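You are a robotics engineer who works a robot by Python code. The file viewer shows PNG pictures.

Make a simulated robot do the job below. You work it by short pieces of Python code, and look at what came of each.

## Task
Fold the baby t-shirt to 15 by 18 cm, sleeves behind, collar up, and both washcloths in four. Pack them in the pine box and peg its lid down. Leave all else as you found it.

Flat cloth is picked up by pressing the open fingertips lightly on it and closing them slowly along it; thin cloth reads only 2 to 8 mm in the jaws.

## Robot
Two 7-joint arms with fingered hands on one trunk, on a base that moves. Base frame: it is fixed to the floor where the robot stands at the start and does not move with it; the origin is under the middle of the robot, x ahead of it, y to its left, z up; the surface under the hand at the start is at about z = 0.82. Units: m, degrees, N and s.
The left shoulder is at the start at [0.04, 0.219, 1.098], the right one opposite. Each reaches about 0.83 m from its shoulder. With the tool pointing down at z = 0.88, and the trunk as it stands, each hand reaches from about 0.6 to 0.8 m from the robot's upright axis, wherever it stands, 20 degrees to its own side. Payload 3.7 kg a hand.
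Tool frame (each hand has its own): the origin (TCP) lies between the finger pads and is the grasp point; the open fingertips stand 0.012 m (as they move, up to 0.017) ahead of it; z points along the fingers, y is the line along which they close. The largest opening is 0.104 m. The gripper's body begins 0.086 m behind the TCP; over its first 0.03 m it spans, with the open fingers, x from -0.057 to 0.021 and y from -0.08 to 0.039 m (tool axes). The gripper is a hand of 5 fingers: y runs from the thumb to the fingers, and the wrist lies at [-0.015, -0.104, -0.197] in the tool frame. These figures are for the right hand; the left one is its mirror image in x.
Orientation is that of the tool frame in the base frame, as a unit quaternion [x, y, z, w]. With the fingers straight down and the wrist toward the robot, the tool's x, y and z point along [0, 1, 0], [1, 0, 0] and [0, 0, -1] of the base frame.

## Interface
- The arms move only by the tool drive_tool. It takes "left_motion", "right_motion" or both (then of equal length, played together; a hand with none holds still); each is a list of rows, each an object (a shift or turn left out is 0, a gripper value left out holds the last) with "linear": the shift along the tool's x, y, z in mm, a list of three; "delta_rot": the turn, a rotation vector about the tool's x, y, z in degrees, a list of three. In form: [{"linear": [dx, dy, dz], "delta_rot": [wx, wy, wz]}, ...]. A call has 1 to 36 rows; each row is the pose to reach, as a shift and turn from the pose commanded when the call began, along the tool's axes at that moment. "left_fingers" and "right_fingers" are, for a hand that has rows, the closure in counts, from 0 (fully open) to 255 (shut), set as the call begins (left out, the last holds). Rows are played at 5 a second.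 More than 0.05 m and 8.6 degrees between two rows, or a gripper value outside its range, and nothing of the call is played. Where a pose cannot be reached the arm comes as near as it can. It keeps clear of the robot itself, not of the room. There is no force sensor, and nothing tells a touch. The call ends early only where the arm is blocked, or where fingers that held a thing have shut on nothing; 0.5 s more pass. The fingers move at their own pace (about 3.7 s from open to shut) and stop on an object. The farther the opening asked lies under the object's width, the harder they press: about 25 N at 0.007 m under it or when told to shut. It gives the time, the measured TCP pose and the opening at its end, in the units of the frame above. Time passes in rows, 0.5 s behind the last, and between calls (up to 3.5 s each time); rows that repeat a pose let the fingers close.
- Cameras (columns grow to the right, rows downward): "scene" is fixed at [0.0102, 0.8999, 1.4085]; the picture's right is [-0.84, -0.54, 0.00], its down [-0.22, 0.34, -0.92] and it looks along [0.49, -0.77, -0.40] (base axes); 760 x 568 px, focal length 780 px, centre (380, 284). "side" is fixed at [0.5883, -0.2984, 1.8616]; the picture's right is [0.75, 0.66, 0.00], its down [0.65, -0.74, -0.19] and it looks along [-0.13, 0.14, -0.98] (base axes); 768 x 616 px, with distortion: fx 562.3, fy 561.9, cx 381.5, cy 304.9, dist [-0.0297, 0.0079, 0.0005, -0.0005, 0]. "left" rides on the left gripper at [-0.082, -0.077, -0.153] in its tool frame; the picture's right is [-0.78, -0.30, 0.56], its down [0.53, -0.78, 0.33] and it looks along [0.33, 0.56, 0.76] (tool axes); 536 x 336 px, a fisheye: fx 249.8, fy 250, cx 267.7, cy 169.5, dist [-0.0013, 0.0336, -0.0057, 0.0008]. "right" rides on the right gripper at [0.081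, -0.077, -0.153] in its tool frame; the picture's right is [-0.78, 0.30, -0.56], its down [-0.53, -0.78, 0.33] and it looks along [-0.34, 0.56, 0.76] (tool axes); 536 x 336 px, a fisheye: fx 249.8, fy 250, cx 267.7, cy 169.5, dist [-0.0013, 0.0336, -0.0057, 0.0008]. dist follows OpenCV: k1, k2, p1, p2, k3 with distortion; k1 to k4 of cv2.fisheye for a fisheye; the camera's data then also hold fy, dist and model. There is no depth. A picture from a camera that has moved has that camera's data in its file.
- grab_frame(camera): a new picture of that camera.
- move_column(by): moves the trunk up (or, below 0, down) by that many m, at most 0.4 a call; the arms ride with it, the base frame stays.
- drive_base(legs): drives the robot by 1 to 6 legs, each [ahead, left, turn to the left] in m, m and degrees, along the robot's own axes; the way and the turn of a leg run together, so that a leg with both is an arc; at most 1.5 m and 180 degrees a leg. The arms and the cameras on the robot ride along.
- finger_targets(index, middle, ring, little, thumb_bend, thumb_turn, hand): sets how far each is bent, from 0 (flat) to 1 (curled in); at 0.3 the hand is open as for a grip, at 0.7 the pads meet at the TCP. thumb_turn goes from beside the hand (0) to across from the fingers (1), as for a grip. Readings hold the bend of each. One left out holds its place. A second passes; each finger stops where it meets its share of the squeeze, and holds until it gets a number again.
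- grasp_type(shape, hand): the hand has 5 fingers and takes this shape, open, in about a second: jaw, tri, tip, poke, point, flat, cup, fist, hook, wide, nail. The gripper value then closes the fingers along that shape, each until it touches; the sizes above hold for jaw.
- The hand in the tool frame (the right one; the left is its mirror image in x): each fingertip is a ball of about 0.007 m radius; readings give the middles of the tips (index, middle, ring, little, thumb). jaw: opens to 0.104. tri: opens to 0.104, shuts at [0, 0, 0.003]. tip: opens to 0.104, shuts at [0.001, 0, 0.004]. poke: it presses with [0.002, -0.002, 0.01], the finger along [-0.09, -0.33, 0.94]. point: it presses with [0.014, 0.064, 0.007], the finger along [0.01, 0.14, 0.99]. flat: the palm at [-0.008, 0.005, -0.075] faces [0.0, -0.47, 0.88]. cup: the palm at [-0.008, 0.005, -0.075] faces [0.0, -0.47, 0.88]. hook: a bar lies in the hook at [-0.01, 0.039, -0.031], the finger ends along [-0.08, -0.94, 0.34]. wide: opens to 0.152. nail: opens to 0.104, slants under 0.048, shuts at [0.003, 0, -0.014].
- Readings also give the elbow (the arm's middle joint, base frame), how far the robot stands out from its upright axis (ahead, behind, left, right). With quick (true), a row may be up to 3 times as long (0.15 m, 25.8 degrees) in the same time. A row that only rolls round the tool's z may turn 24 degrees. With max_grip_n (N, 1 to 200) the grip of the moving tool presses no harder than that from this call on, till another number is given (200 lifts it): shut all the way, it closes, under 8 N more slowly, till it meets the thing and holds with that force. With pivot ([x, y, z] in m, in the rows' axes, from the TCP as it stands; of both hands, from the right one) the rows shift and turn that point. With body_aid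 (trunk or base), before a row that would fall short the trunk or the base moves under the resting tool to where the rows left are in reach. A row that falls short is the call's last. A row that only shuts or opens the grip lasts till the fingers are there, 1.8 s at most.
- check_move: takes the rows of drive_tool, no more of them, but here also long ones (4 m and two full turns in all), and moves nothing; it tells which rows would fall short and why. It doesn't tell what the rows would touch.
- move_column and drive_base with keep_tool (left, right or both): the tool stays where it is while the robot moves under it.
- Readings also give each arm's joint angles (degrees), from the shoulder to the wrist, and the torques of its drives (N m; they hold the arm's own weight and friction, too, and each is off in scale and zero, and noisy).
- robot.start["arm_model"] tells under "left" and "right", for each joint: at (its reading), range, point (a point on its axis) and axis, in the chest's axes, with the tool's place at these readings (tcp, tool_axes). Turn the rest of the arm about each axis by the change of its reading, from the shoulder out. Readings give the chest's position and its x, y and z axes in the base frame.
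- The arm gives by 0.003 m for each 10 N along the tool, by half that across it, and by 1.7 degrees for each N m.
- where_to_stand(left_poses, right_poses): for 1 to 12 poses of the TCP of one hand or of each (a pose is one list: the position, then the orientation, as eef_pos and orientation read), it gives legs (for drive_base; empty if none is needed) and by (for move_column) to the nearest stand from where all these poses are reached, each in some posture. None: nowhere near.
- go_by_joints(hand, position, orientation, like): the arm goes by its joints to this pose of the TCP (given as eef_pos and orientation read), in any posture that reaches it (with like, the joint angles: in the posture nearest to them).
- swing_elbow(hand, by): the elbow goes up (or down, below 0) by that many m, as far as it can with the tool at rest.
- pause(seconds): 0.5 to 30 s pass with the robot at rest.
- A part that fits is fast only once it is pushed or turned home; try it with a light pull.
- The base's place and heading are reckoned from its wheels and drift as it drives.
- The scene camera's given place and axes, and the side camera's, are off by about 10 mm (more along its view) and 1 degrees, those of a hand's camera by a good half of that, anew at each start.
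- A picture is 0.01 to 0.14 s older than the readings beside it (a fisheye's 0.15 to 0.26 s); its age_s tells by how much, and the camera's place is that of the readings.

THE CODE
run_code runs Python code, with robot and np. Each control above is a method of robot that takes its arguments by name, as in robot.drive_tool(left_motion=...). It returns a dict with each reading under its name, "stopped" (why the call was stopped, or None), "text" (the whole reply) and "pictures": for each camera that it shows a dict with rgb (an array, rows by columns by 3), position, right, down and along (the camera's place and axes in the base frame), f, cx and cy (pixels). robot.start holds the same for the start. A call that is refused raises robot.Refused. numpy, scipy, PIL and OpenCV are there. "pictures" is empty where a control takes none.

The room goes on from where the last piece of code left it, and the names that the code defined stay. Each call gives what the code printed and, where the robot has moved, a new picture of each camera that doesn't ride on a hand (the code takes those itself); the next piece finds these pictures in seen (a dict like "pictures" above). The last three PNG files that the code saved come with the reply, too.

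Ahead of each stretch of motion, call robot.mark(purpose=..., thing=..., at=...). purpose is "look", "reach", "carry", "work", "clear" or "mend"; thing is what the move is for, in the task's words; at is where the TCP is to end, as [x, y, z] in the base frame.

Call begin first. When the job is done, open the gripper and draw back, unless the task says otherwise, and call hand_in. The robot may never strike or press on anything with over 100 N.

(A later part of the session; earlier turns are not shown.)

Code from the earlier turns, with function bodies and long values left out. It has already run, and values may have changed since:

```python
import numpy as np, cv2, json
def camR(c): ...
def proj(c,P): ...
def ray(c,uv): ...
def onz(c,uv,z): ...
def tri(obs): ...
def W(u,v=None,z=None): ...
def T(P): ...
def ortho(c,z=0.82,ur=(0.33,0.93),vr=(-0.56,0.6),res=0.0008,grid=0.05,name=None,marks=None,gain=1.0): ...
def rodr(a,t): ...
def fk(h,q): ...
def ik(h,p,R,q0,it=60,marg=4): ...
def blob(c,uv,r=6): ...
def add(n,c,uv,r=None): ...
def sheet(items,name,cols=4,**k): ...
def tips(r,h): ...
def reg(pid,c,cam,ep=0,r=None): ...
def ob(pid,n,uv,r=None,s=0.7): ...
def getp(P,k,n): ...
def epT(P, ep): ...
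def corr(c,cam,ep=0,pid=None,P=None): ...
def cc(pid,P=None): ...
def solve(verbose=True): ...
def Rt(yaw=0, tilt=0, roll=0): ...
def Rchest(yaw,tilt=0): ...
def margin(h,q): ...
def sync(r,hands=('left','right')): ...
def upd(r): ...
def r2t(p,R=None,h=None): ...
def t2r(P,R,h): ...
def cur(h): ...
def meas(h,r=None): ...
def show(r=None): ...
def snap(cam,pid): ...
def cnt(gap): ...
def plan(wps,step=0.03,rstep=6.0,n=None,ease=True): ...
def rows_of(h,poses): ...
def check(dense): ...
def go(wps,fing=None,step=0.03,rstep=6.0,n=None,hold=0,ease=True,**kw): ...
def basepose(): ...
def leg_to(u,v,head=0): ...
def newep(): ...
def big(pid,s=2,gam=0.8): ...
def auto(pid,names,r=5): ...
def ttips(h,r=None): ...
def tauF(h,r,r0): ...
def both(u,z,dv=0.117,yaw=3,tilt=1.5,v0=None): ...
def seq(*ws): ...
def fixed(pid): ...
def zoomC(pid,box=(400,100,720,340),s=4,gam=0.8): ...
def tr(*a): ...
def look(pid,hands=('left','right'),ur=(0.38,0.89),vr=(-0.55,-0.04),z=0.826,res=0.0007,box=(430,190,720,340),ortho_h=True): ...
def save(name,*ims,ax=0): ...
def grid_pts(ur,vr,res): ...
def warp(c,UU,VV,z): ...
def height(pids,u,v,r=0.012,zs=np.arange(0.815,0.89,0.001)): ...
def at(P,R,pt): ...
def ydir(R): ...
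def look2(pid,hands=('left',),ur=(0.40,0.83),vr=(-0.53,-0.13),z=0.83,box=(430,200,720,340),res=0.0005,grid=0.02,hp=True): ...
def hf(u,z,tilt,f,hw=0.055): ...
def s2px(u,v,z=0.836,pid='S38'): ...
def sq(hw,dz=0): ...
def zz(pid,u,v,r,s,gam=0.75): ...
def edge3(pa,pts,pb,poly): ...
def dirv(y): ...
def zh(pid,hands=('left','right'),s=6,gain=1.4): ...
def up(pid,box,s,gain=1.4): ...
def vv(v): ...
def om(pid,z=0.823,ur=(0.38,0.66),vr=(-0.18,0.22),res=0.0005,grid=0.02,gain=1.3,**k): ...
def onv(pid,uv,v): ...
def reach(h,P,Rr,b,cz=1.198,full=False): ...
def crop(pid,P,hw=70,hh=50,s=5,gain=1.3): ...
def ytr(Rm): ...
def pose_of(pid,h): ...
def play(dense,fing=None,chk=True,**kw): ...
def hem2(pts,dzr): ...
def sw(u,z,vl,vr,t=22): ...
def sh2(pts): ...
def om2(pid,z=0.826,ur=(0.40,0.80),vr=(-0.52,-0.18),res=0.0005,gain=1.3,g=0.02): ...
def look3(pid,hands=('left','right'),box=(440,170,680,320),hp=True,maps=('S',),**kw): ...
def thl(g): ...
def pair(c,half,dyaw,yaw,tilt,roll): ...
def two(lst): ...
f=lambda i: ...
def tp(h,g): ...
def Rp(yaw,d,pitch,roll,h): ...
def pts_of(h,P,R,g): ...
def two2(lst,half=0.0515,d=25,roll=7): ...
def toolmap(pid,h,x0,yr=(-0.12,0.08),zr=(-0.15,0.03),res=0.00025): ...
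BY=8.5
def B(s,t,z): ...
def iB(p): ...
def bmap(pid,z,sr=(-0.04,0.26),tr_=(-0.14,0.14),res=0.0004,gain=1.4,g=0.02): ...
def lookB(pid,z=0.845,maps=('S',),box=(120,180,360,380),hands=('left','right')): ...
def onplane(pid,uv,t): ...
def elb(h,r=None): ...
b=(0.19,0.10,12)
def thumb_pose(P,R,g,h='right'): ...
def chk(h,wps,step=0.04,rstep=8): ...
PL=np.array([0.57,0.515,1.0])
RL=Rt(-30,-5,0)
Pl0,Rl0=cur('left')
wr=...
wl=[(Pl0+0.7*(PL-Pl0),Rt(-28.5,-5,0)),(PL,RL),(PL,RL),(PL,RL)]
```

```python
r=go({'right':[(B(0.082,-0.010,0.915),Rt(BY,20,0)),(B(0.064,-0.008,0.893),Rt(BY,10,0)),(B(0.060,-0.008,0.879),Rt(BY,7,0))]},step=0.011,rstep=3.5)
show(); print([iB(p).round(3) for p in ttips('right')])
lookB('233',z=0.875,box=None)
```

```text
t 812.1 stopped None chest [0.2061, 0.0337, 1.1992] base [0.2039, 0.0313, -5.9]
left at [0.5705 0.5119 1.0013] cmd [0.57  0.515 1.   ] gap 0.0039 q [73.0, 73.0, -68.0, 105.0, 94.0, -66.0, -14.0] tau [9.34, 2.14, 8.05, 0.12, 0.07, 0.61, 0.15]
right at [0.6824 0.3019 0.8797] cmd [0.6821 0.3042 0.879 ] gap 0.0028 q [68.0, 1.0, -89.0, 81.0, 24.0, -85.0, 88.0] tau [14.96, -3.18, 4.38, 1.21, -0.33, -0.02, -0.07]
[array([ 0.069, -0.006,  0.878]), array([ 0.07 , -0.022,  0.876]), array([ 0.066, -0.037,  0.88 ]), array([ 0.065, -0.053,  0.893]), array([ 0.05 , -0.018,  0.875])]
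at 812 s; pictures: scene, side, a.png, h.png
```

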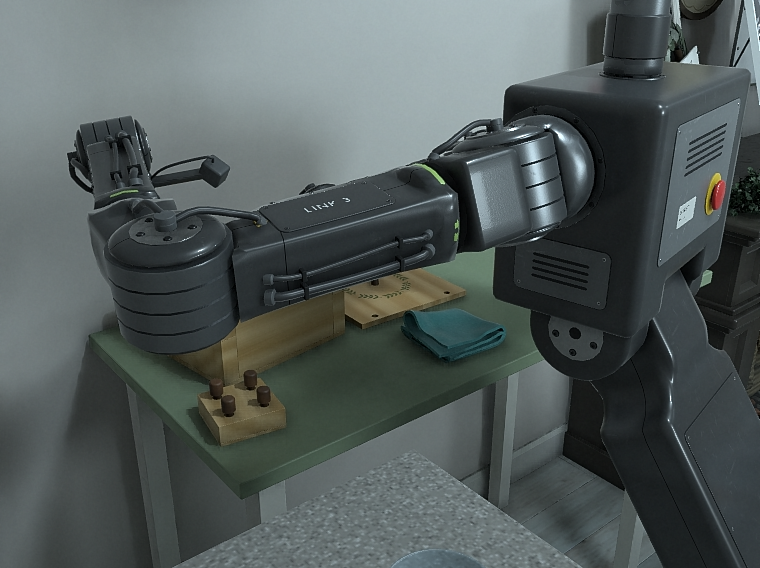

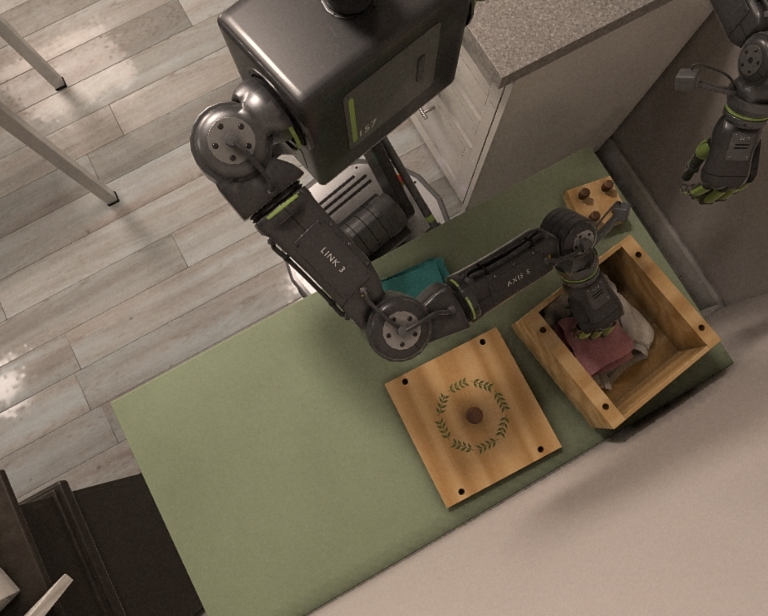

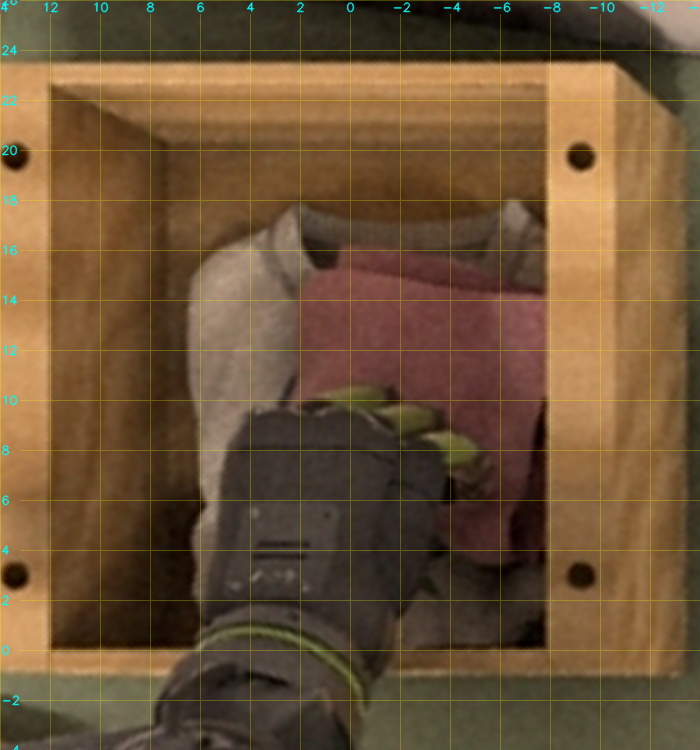

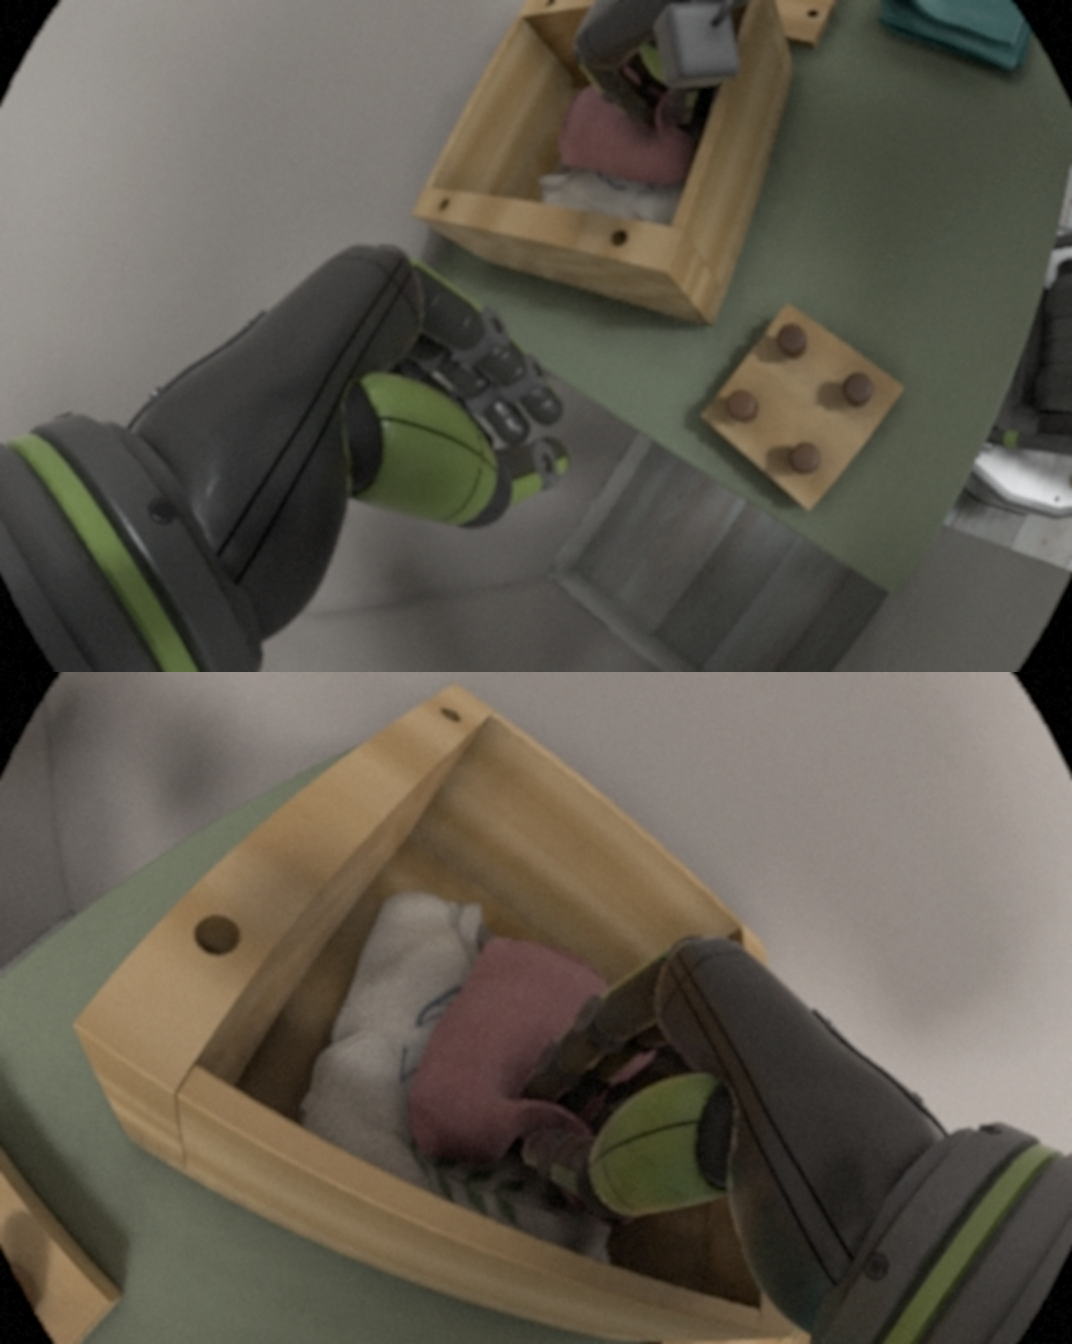

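```python
save('h.png',up('R233',(180,110,330,260),6,1.8),up('L233',(260,20,370,120),8,1.9),ax=1)
save('a.png',bmap('R233',0.872,gain=1.8),bmap('L233',0.872,gain=1.8),ax=1)
```

```text
at 812 s; pictures: h.png, a.png
```

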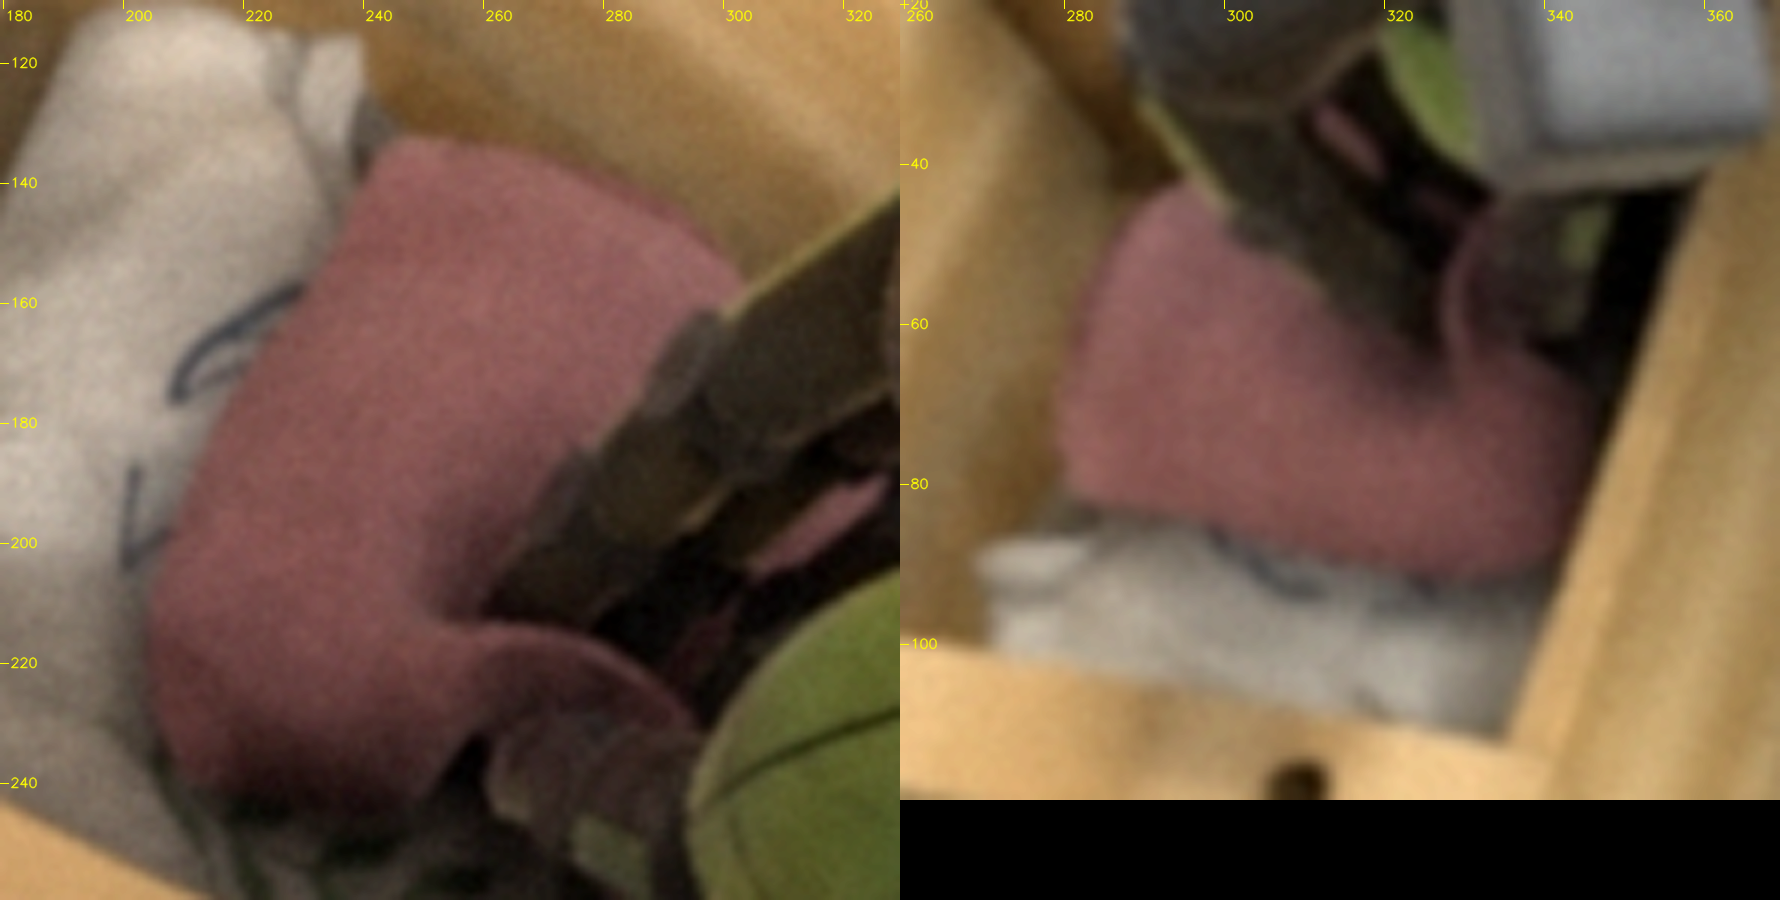

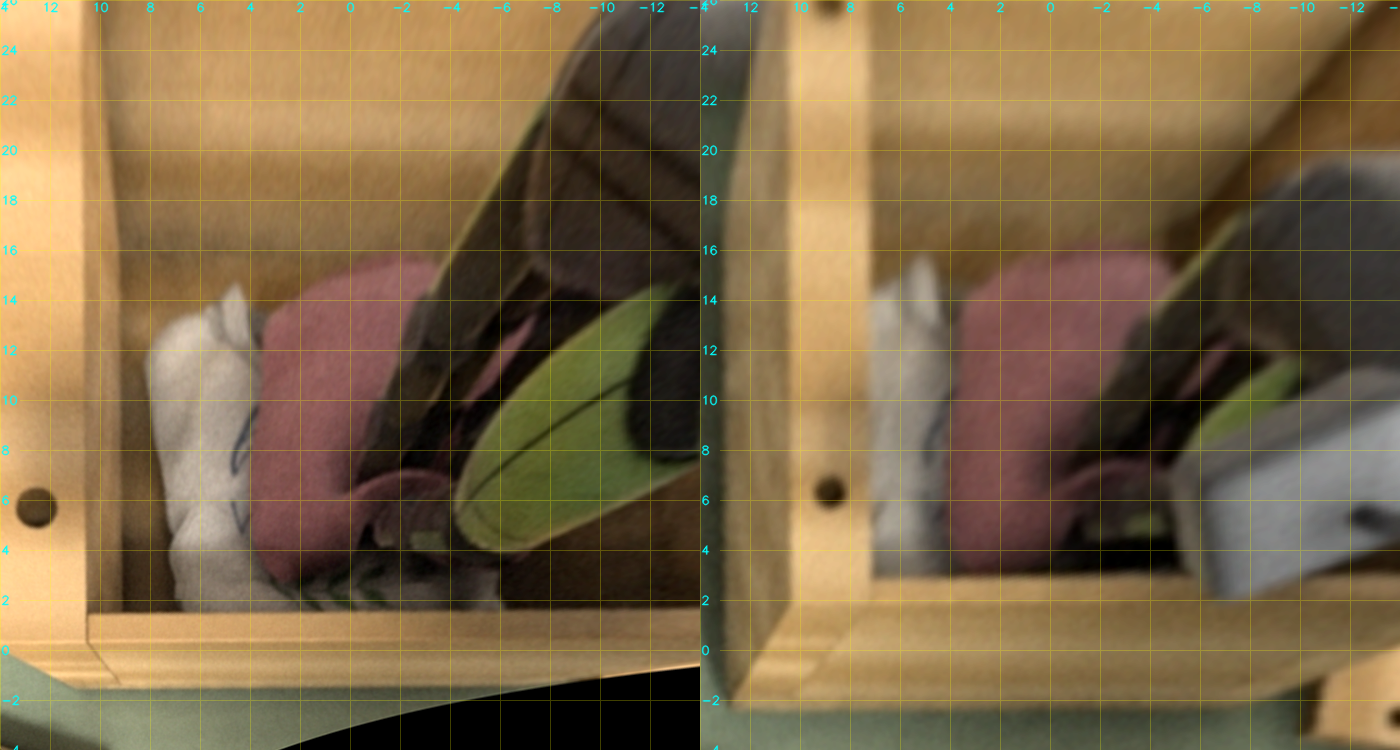

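```python
r=go({'right':[(B(0.058,-0.019,0.875),Rt(BY,7,0))]},n=3,ease=False)
robot.mark(purpose='clear',thing='pink washcloth',at=W(*B(0.07,-0.015,0.96)).tolist())
r=go({'right':[(B(0.060,-0.019,0.876),Rt(BY,6,0))]},fing={'right':cnt(0.024)},n=8,ease=False)
print(r['right_finger_gap']); snap('right','R234')
save('h.png',up('R234',(180,110,330,260),6,1.8))
```

```text
0.0216
at 815 s; pictures: scene, side, h.png
```

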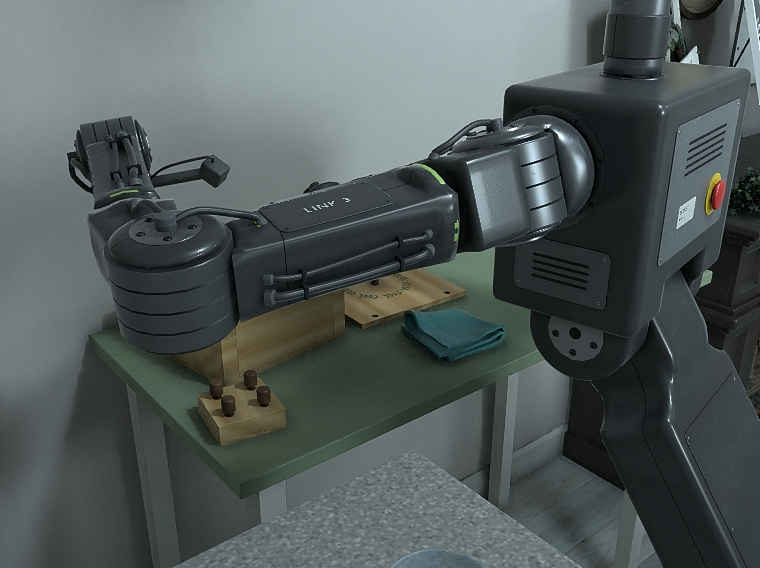

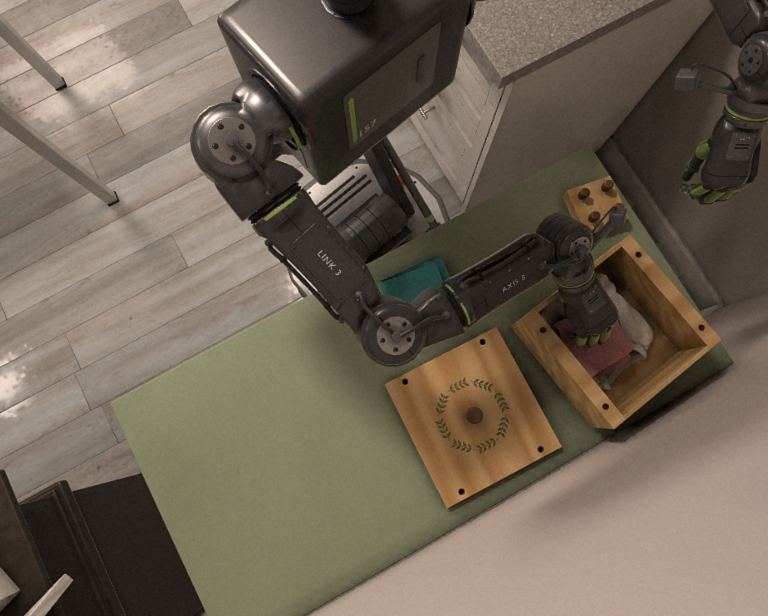

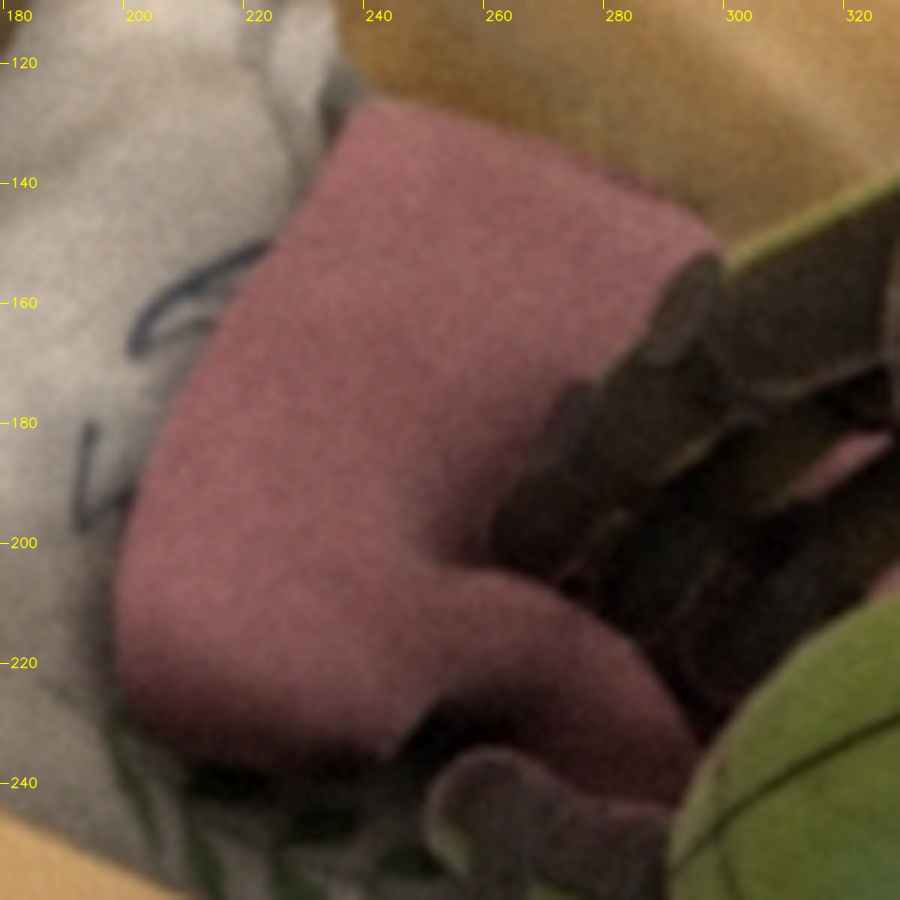

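```python
r=go({'right':[(B(0.060,-0.019,0.915),Rt(BY,5,0)),(B(0.055,-0.035,0.965),Rt(BY+8,3,0)),(B(0.04,-0.075,0.985),Rt(BY+22,3,0))]},step=0.022)
show(); lookB('235',z=0.872,box=None)
save('c.png',bmap('R235',0.872,gain=1.7),bmap('L235',0.872,gain=1.7),ax=1)
```

```text
t 818.2 stopped None chest [0.2062, 0.0332, 1.1995] base [0.2039, 0.0313, -5.9]
left at [0.5705 0.5122 1.0013] cmd [0.57  0.515 1.   ] gap 0.0039 q [73.0, 73.0, -68.0, 104.0, 94.0, -66.0, -14.0] tau [9.09, 2.14, 7.99, 0.17, 0.06, 0.59, 0.17]
right at [0.6724 0.2331 0.9862] cmd [0.6722 0.2349 0.985 ] gap 0.0237 q [76.0, 20.0, -78.0, 104.0, 43.0, -82.0, 64.0] tau [16.0, -1.17, 5.47, 0.26, -0.37, 0.33, -0.11]
at 818 s; pictures: scene, side, a.png, h.png, c.png
```

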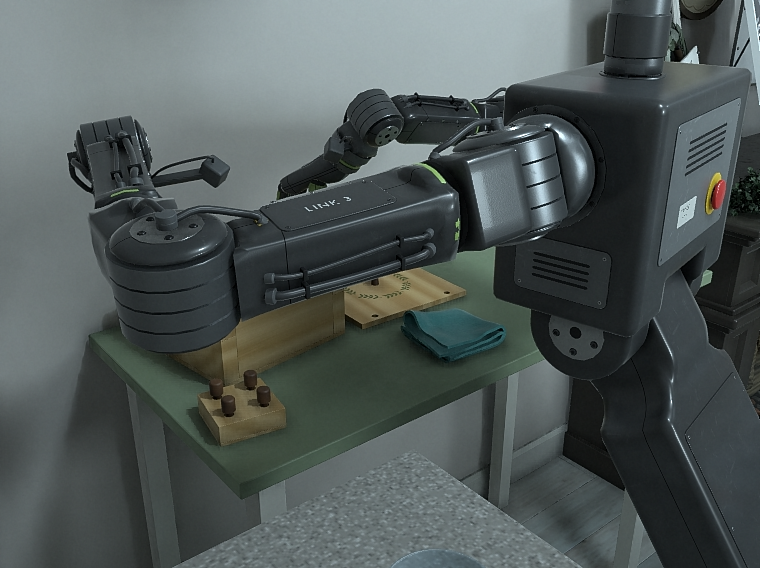

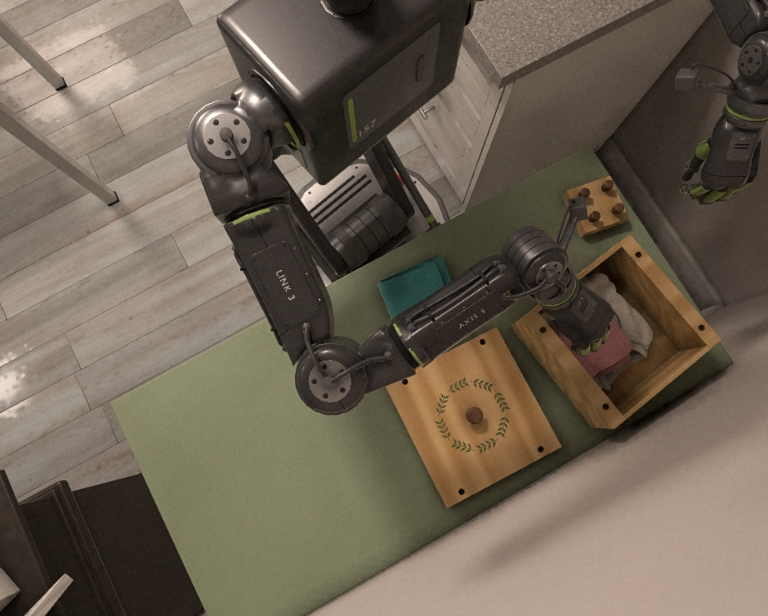

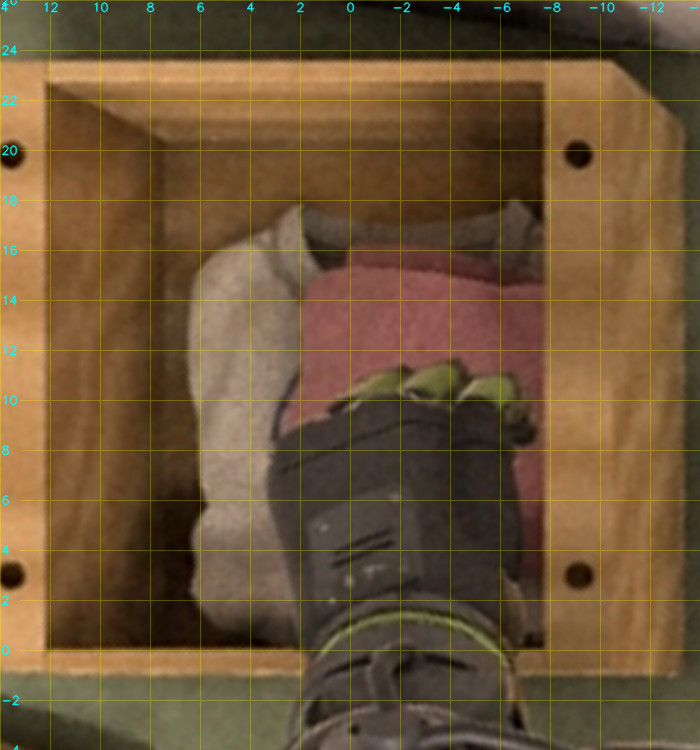

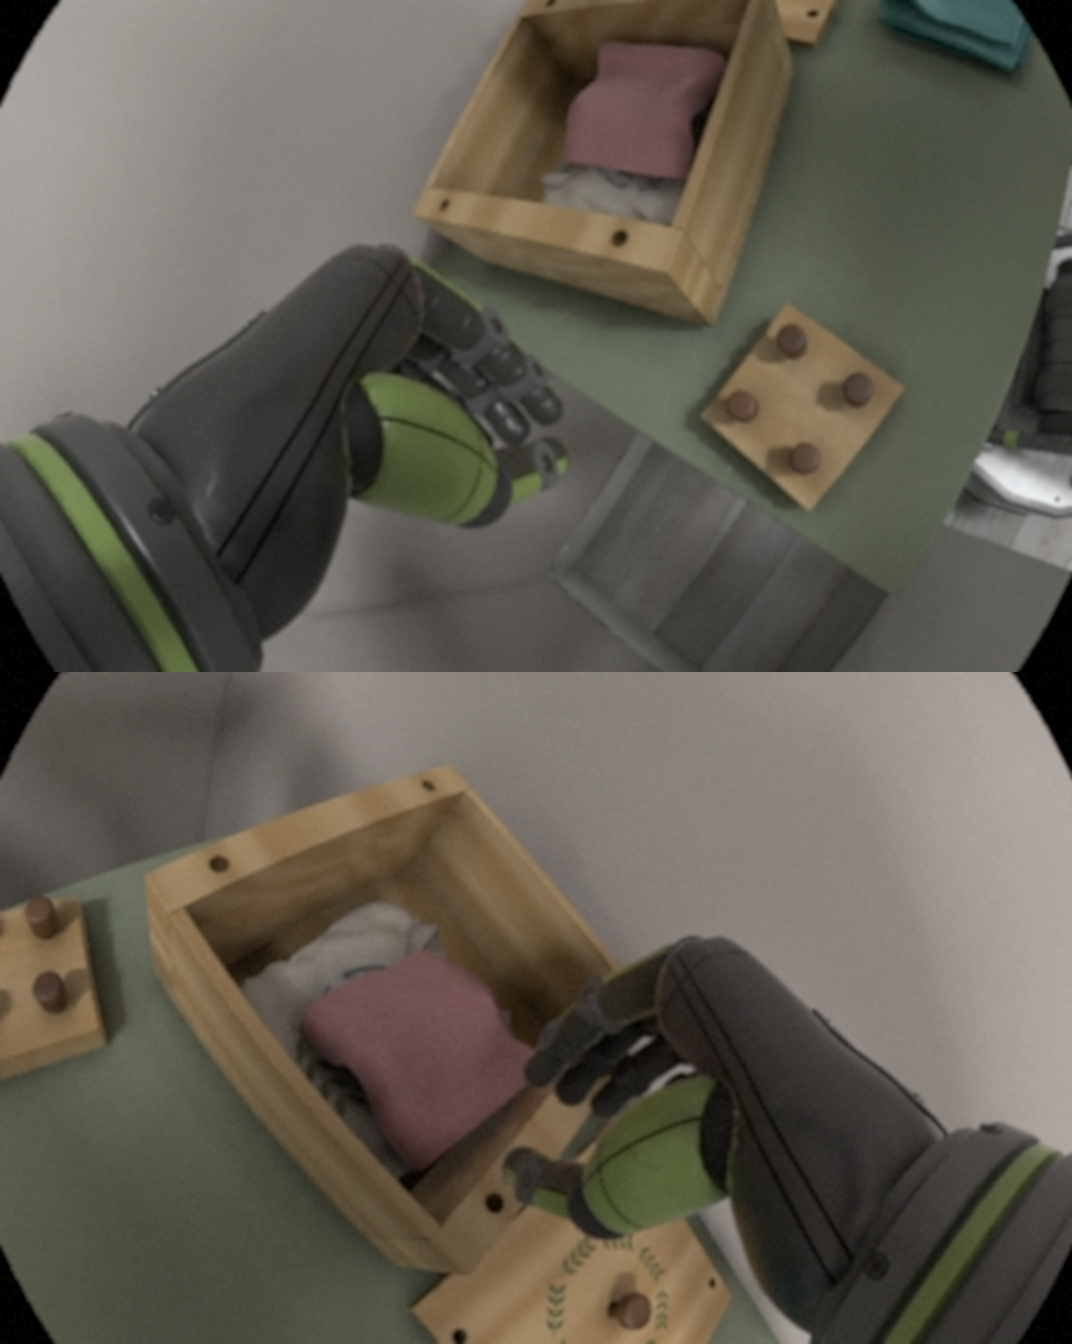

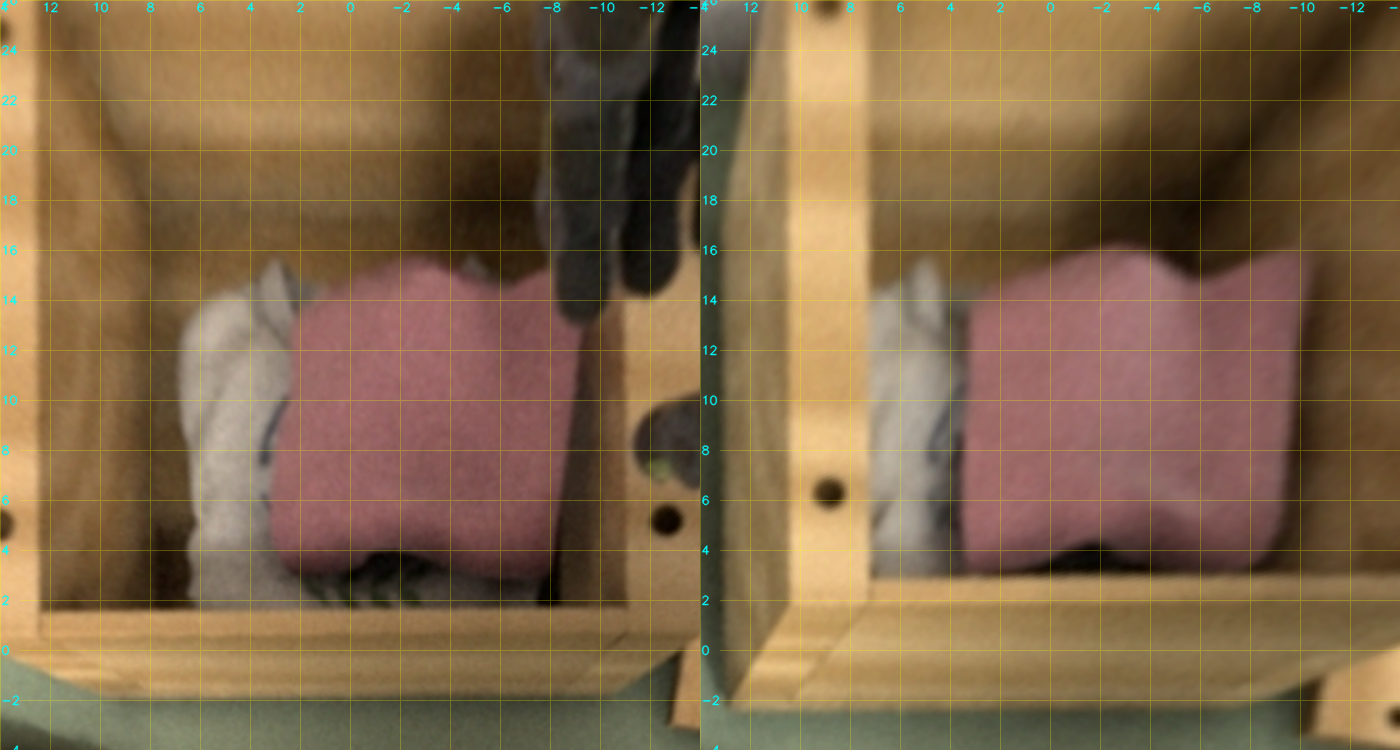

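```python
for a in [(('R235',(265,192)),('L235',(300,22))),(('R235',(242,157)),('L235',(286,52))),(('R235',(212,140)),('L235',(283,81))),(('R235',(209,249)),('L235',(362,27)))]:
    print(iB(tr(*a)))
g=0.036; Rg=Rt(86.5,13,0)
hov=thumb_pose((0.503,-0.0145,0.872),Rg,g); dn=thumb_pose((0.503,-0.0145,0.828),Rg,g)
w=[((0.585,0.115,0.968),Rt(58,6,0)),((0.52,0.03,0.915),Rt(80,12,0)),hov]
print(chk('right',w+[dn,((0.5045,0.011,0.8365),Rt(86.5,22,0)),((0.51,0.015,0.88),Rt(86,22,0)),((0.54,0.04,0.97),Rt(78,26,0)),((0.62,0.13,1.065),Rt(55,30,0)),(B(0.135,0.0,1.075),Rt(BY+6,30,0))]))
robot.mark(purpose='reach',thing='teal washcloth',at=W(*dn[0]).tolist())
r=go({'right':w},fing={'right':cnt(g)},step=0.03,rstep=6)
show(); print(ttips('right')); rfree=r
fixed('236'); snap('right','R236')
save('a.png',om2('R236',z=0.835,ur=(0.40,0.62),vr=(-0.08,0.16),res=0.0004),om2('S236',z=0.835,ur=(0.40,0.62),vr=(-0.08,0.16),res=0.0004),ax=1)
save('c.png',bmap('S236',0.875,gain=1.7))
save('h.png',big('R236'))
```

```text
[0.7662 0.2468 0.893 ] [[2.1, -2.4], [2.3, 0.6]]
[ 0.1347 -0.0771  0.893 ]
[0.7782 0.3022 0.8745] [[0.8, -0.8], [0.8, 0.3]]
[ 0.1548 -0.0241  0.8745]
[0.7682 0.3482 0.8519] [[1.2, -1.3], [1.4, 0.4]]
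[0.1517 0.0229 0.8519]
[0.6617 0.2308 0.8808] [[0.7, -1.0], [0.9, 0.1]]
[ 0.029  -0.0776  0.8808]
(27, 'every row is in reach\nright fingertips at the last pose, as now bent (base frame): [[0.833, 0.067, 1.08], [0.832, 0.05, 1.08], [0.829, 0.033, 1.083], [0.824, 0.02, 1.095], [0.799, 0.064, 1.061]]')
t 822.0 stopped None chest [0.2046, 0.0317, 1.1989] base [0.2039, 0.0313, -5.9]
left at [0.5707 0.5113 1.0016] cmd [0.57  0.515 1.   ] gap 0.0039 q [73.0, 73.0, -68.0, 104.0, 94.0, -66.0, -14.0] tau [9.46, 1.37, 8.03, 0.07, 0.1, 0.6, 0.14]
right at [0.5057 0.008  0.8812] cmd [0.5045 0.0101 0.8808] gap 0.0352 q [58.0, 78.0, -93.0, 132.0, 90.0, -24.0, -36.0] tau [6.16, 3.48, 3.29, 1.77, 0.43, 0.69, 0.04]
[[ 0.5018  0.0333  0.8835]
 [ 0.5184  0.0326  0.8829]
 [ 0.5349  0.0305  0.8861]
 [ 0.5486  0.0291  0.8999]
 [ 0.5045 -0.017   0.8722]]
at 822 s; pictures: scene, side, a.png, c.png, h.png
```

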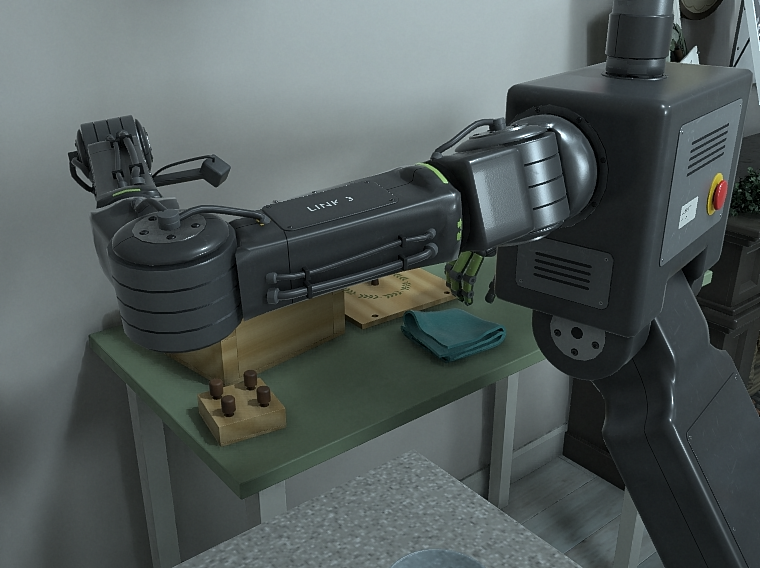

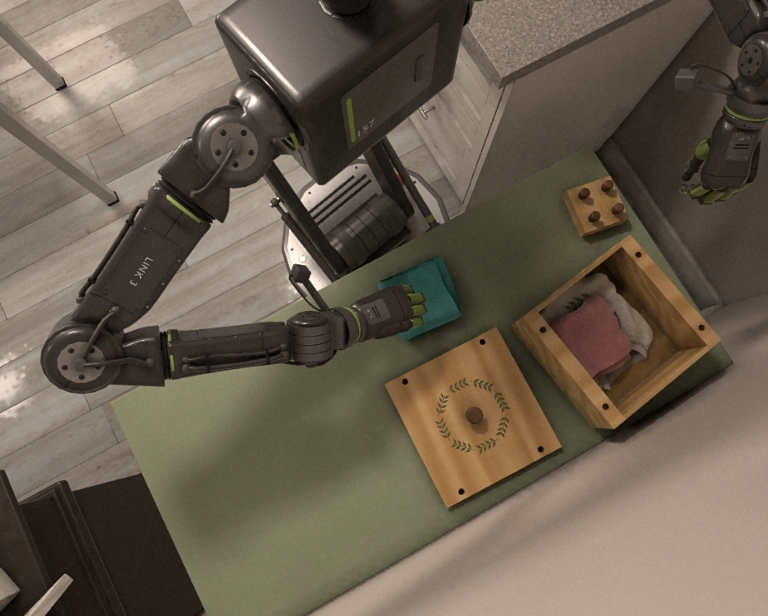

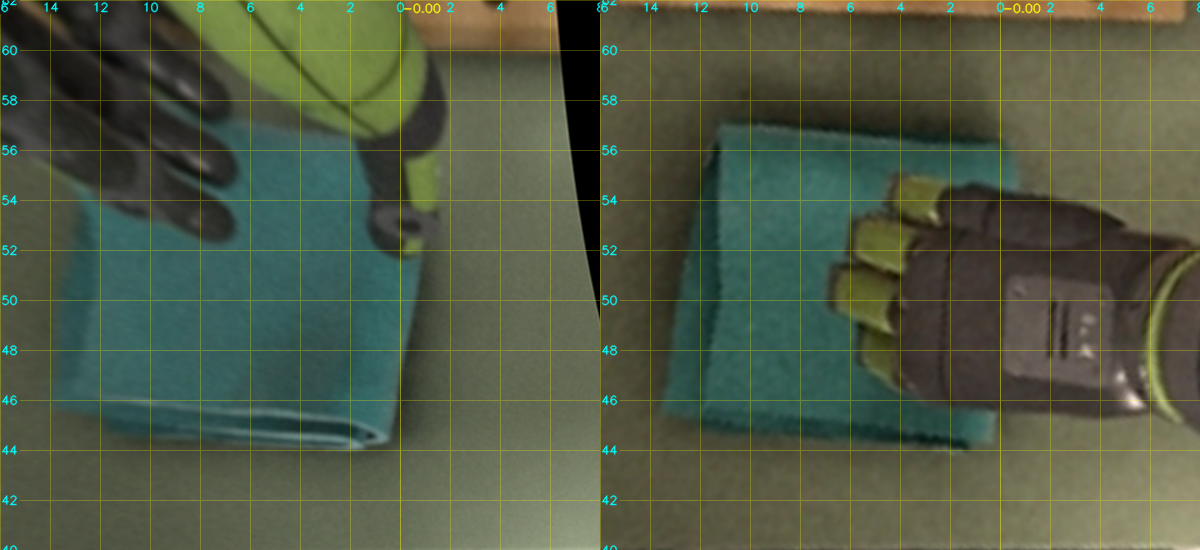

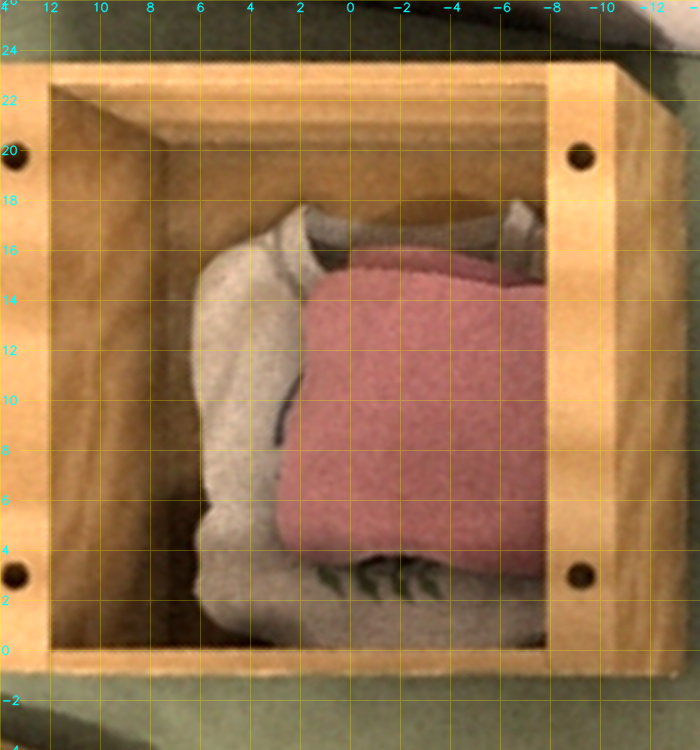

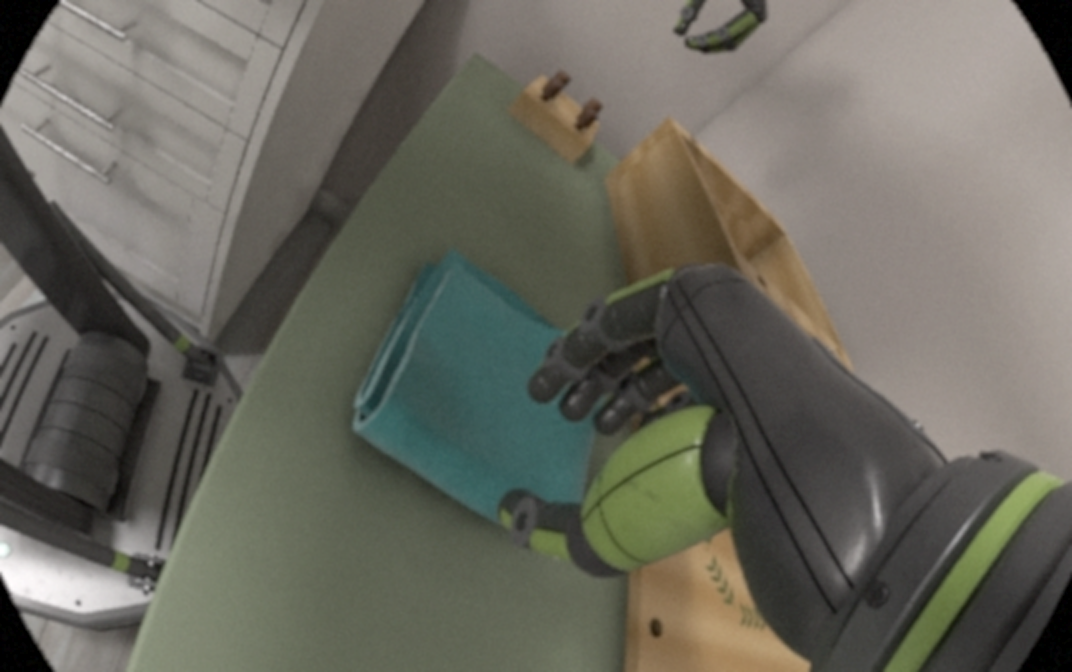

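```python
dn=thumb_pose((0.502,-0.015,0.828),Rg,g)
r=go({'right':[dn]},step=0.012)
print(ttips('right')); snap('right','R237')
robot.mark(purpose='work',thing='teal washcloth',at=W(0.5035,0.0105,0.8365).tolist())
r=go({'right':[((0.5035,0.0105,0.8365),Rt(86.5,22,0))]},fing={'right':255},n=8,ease=False,hold=1)
show(); print(ttips('right'))
snap('right','R238'); fixed('238')
save('h.png',up('R237',(150,100,350,300),4,1.3),up('R238',(150,100,350,300),4,1.3),ax=1); save('c.png',up('C238',(380,270,560,380),6,1.4))
```

```text
[[ 0.4999  0.0328  0.8415]
 [ 0.5165  0.0322  0.841 ]
 [ 0.533   0.0301  0.8442]
 [ 0.5467  0.0286  0.8581]
 [ 0.5026 -0.0174  0.8301]]
t 825.7 stopped None chest [0.2042, 0.032, 1.199] base [0.2039, 0.0313, -5.9]
left at [0.5703 0.5113 1.0016] cmd [0.57  0.515 1.   ] gap 0.0039 q [73.0, 73.0, -68.0, 104.0, 94.0, -66.0, -14.0] tau [9.25, 1.82, 7.91, 0.14, 0.07, 0.6, 0.17]
right at [0.5041 0.0093 0.8403] cmd [0.5035 0.0105 0.8365] gap 0.0002 q [38.0, 76.0, -83.0, 124.0, 129.0, -16.0, -84.0] tau [3.78, 7.3, 1.24, 0.57, 0.06, -0.03, -0.06]
[[0.4953 0.0192 0.8383]
 [0.5158 0.0184 0.8398]
 [0.5324 0.0124 0.8408]
 [0.5453 0.0047 0.853 ]
 [0.502  0.0007 0.8337]]
at 826 s; pictures: scene, side, h.png, c.png
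```

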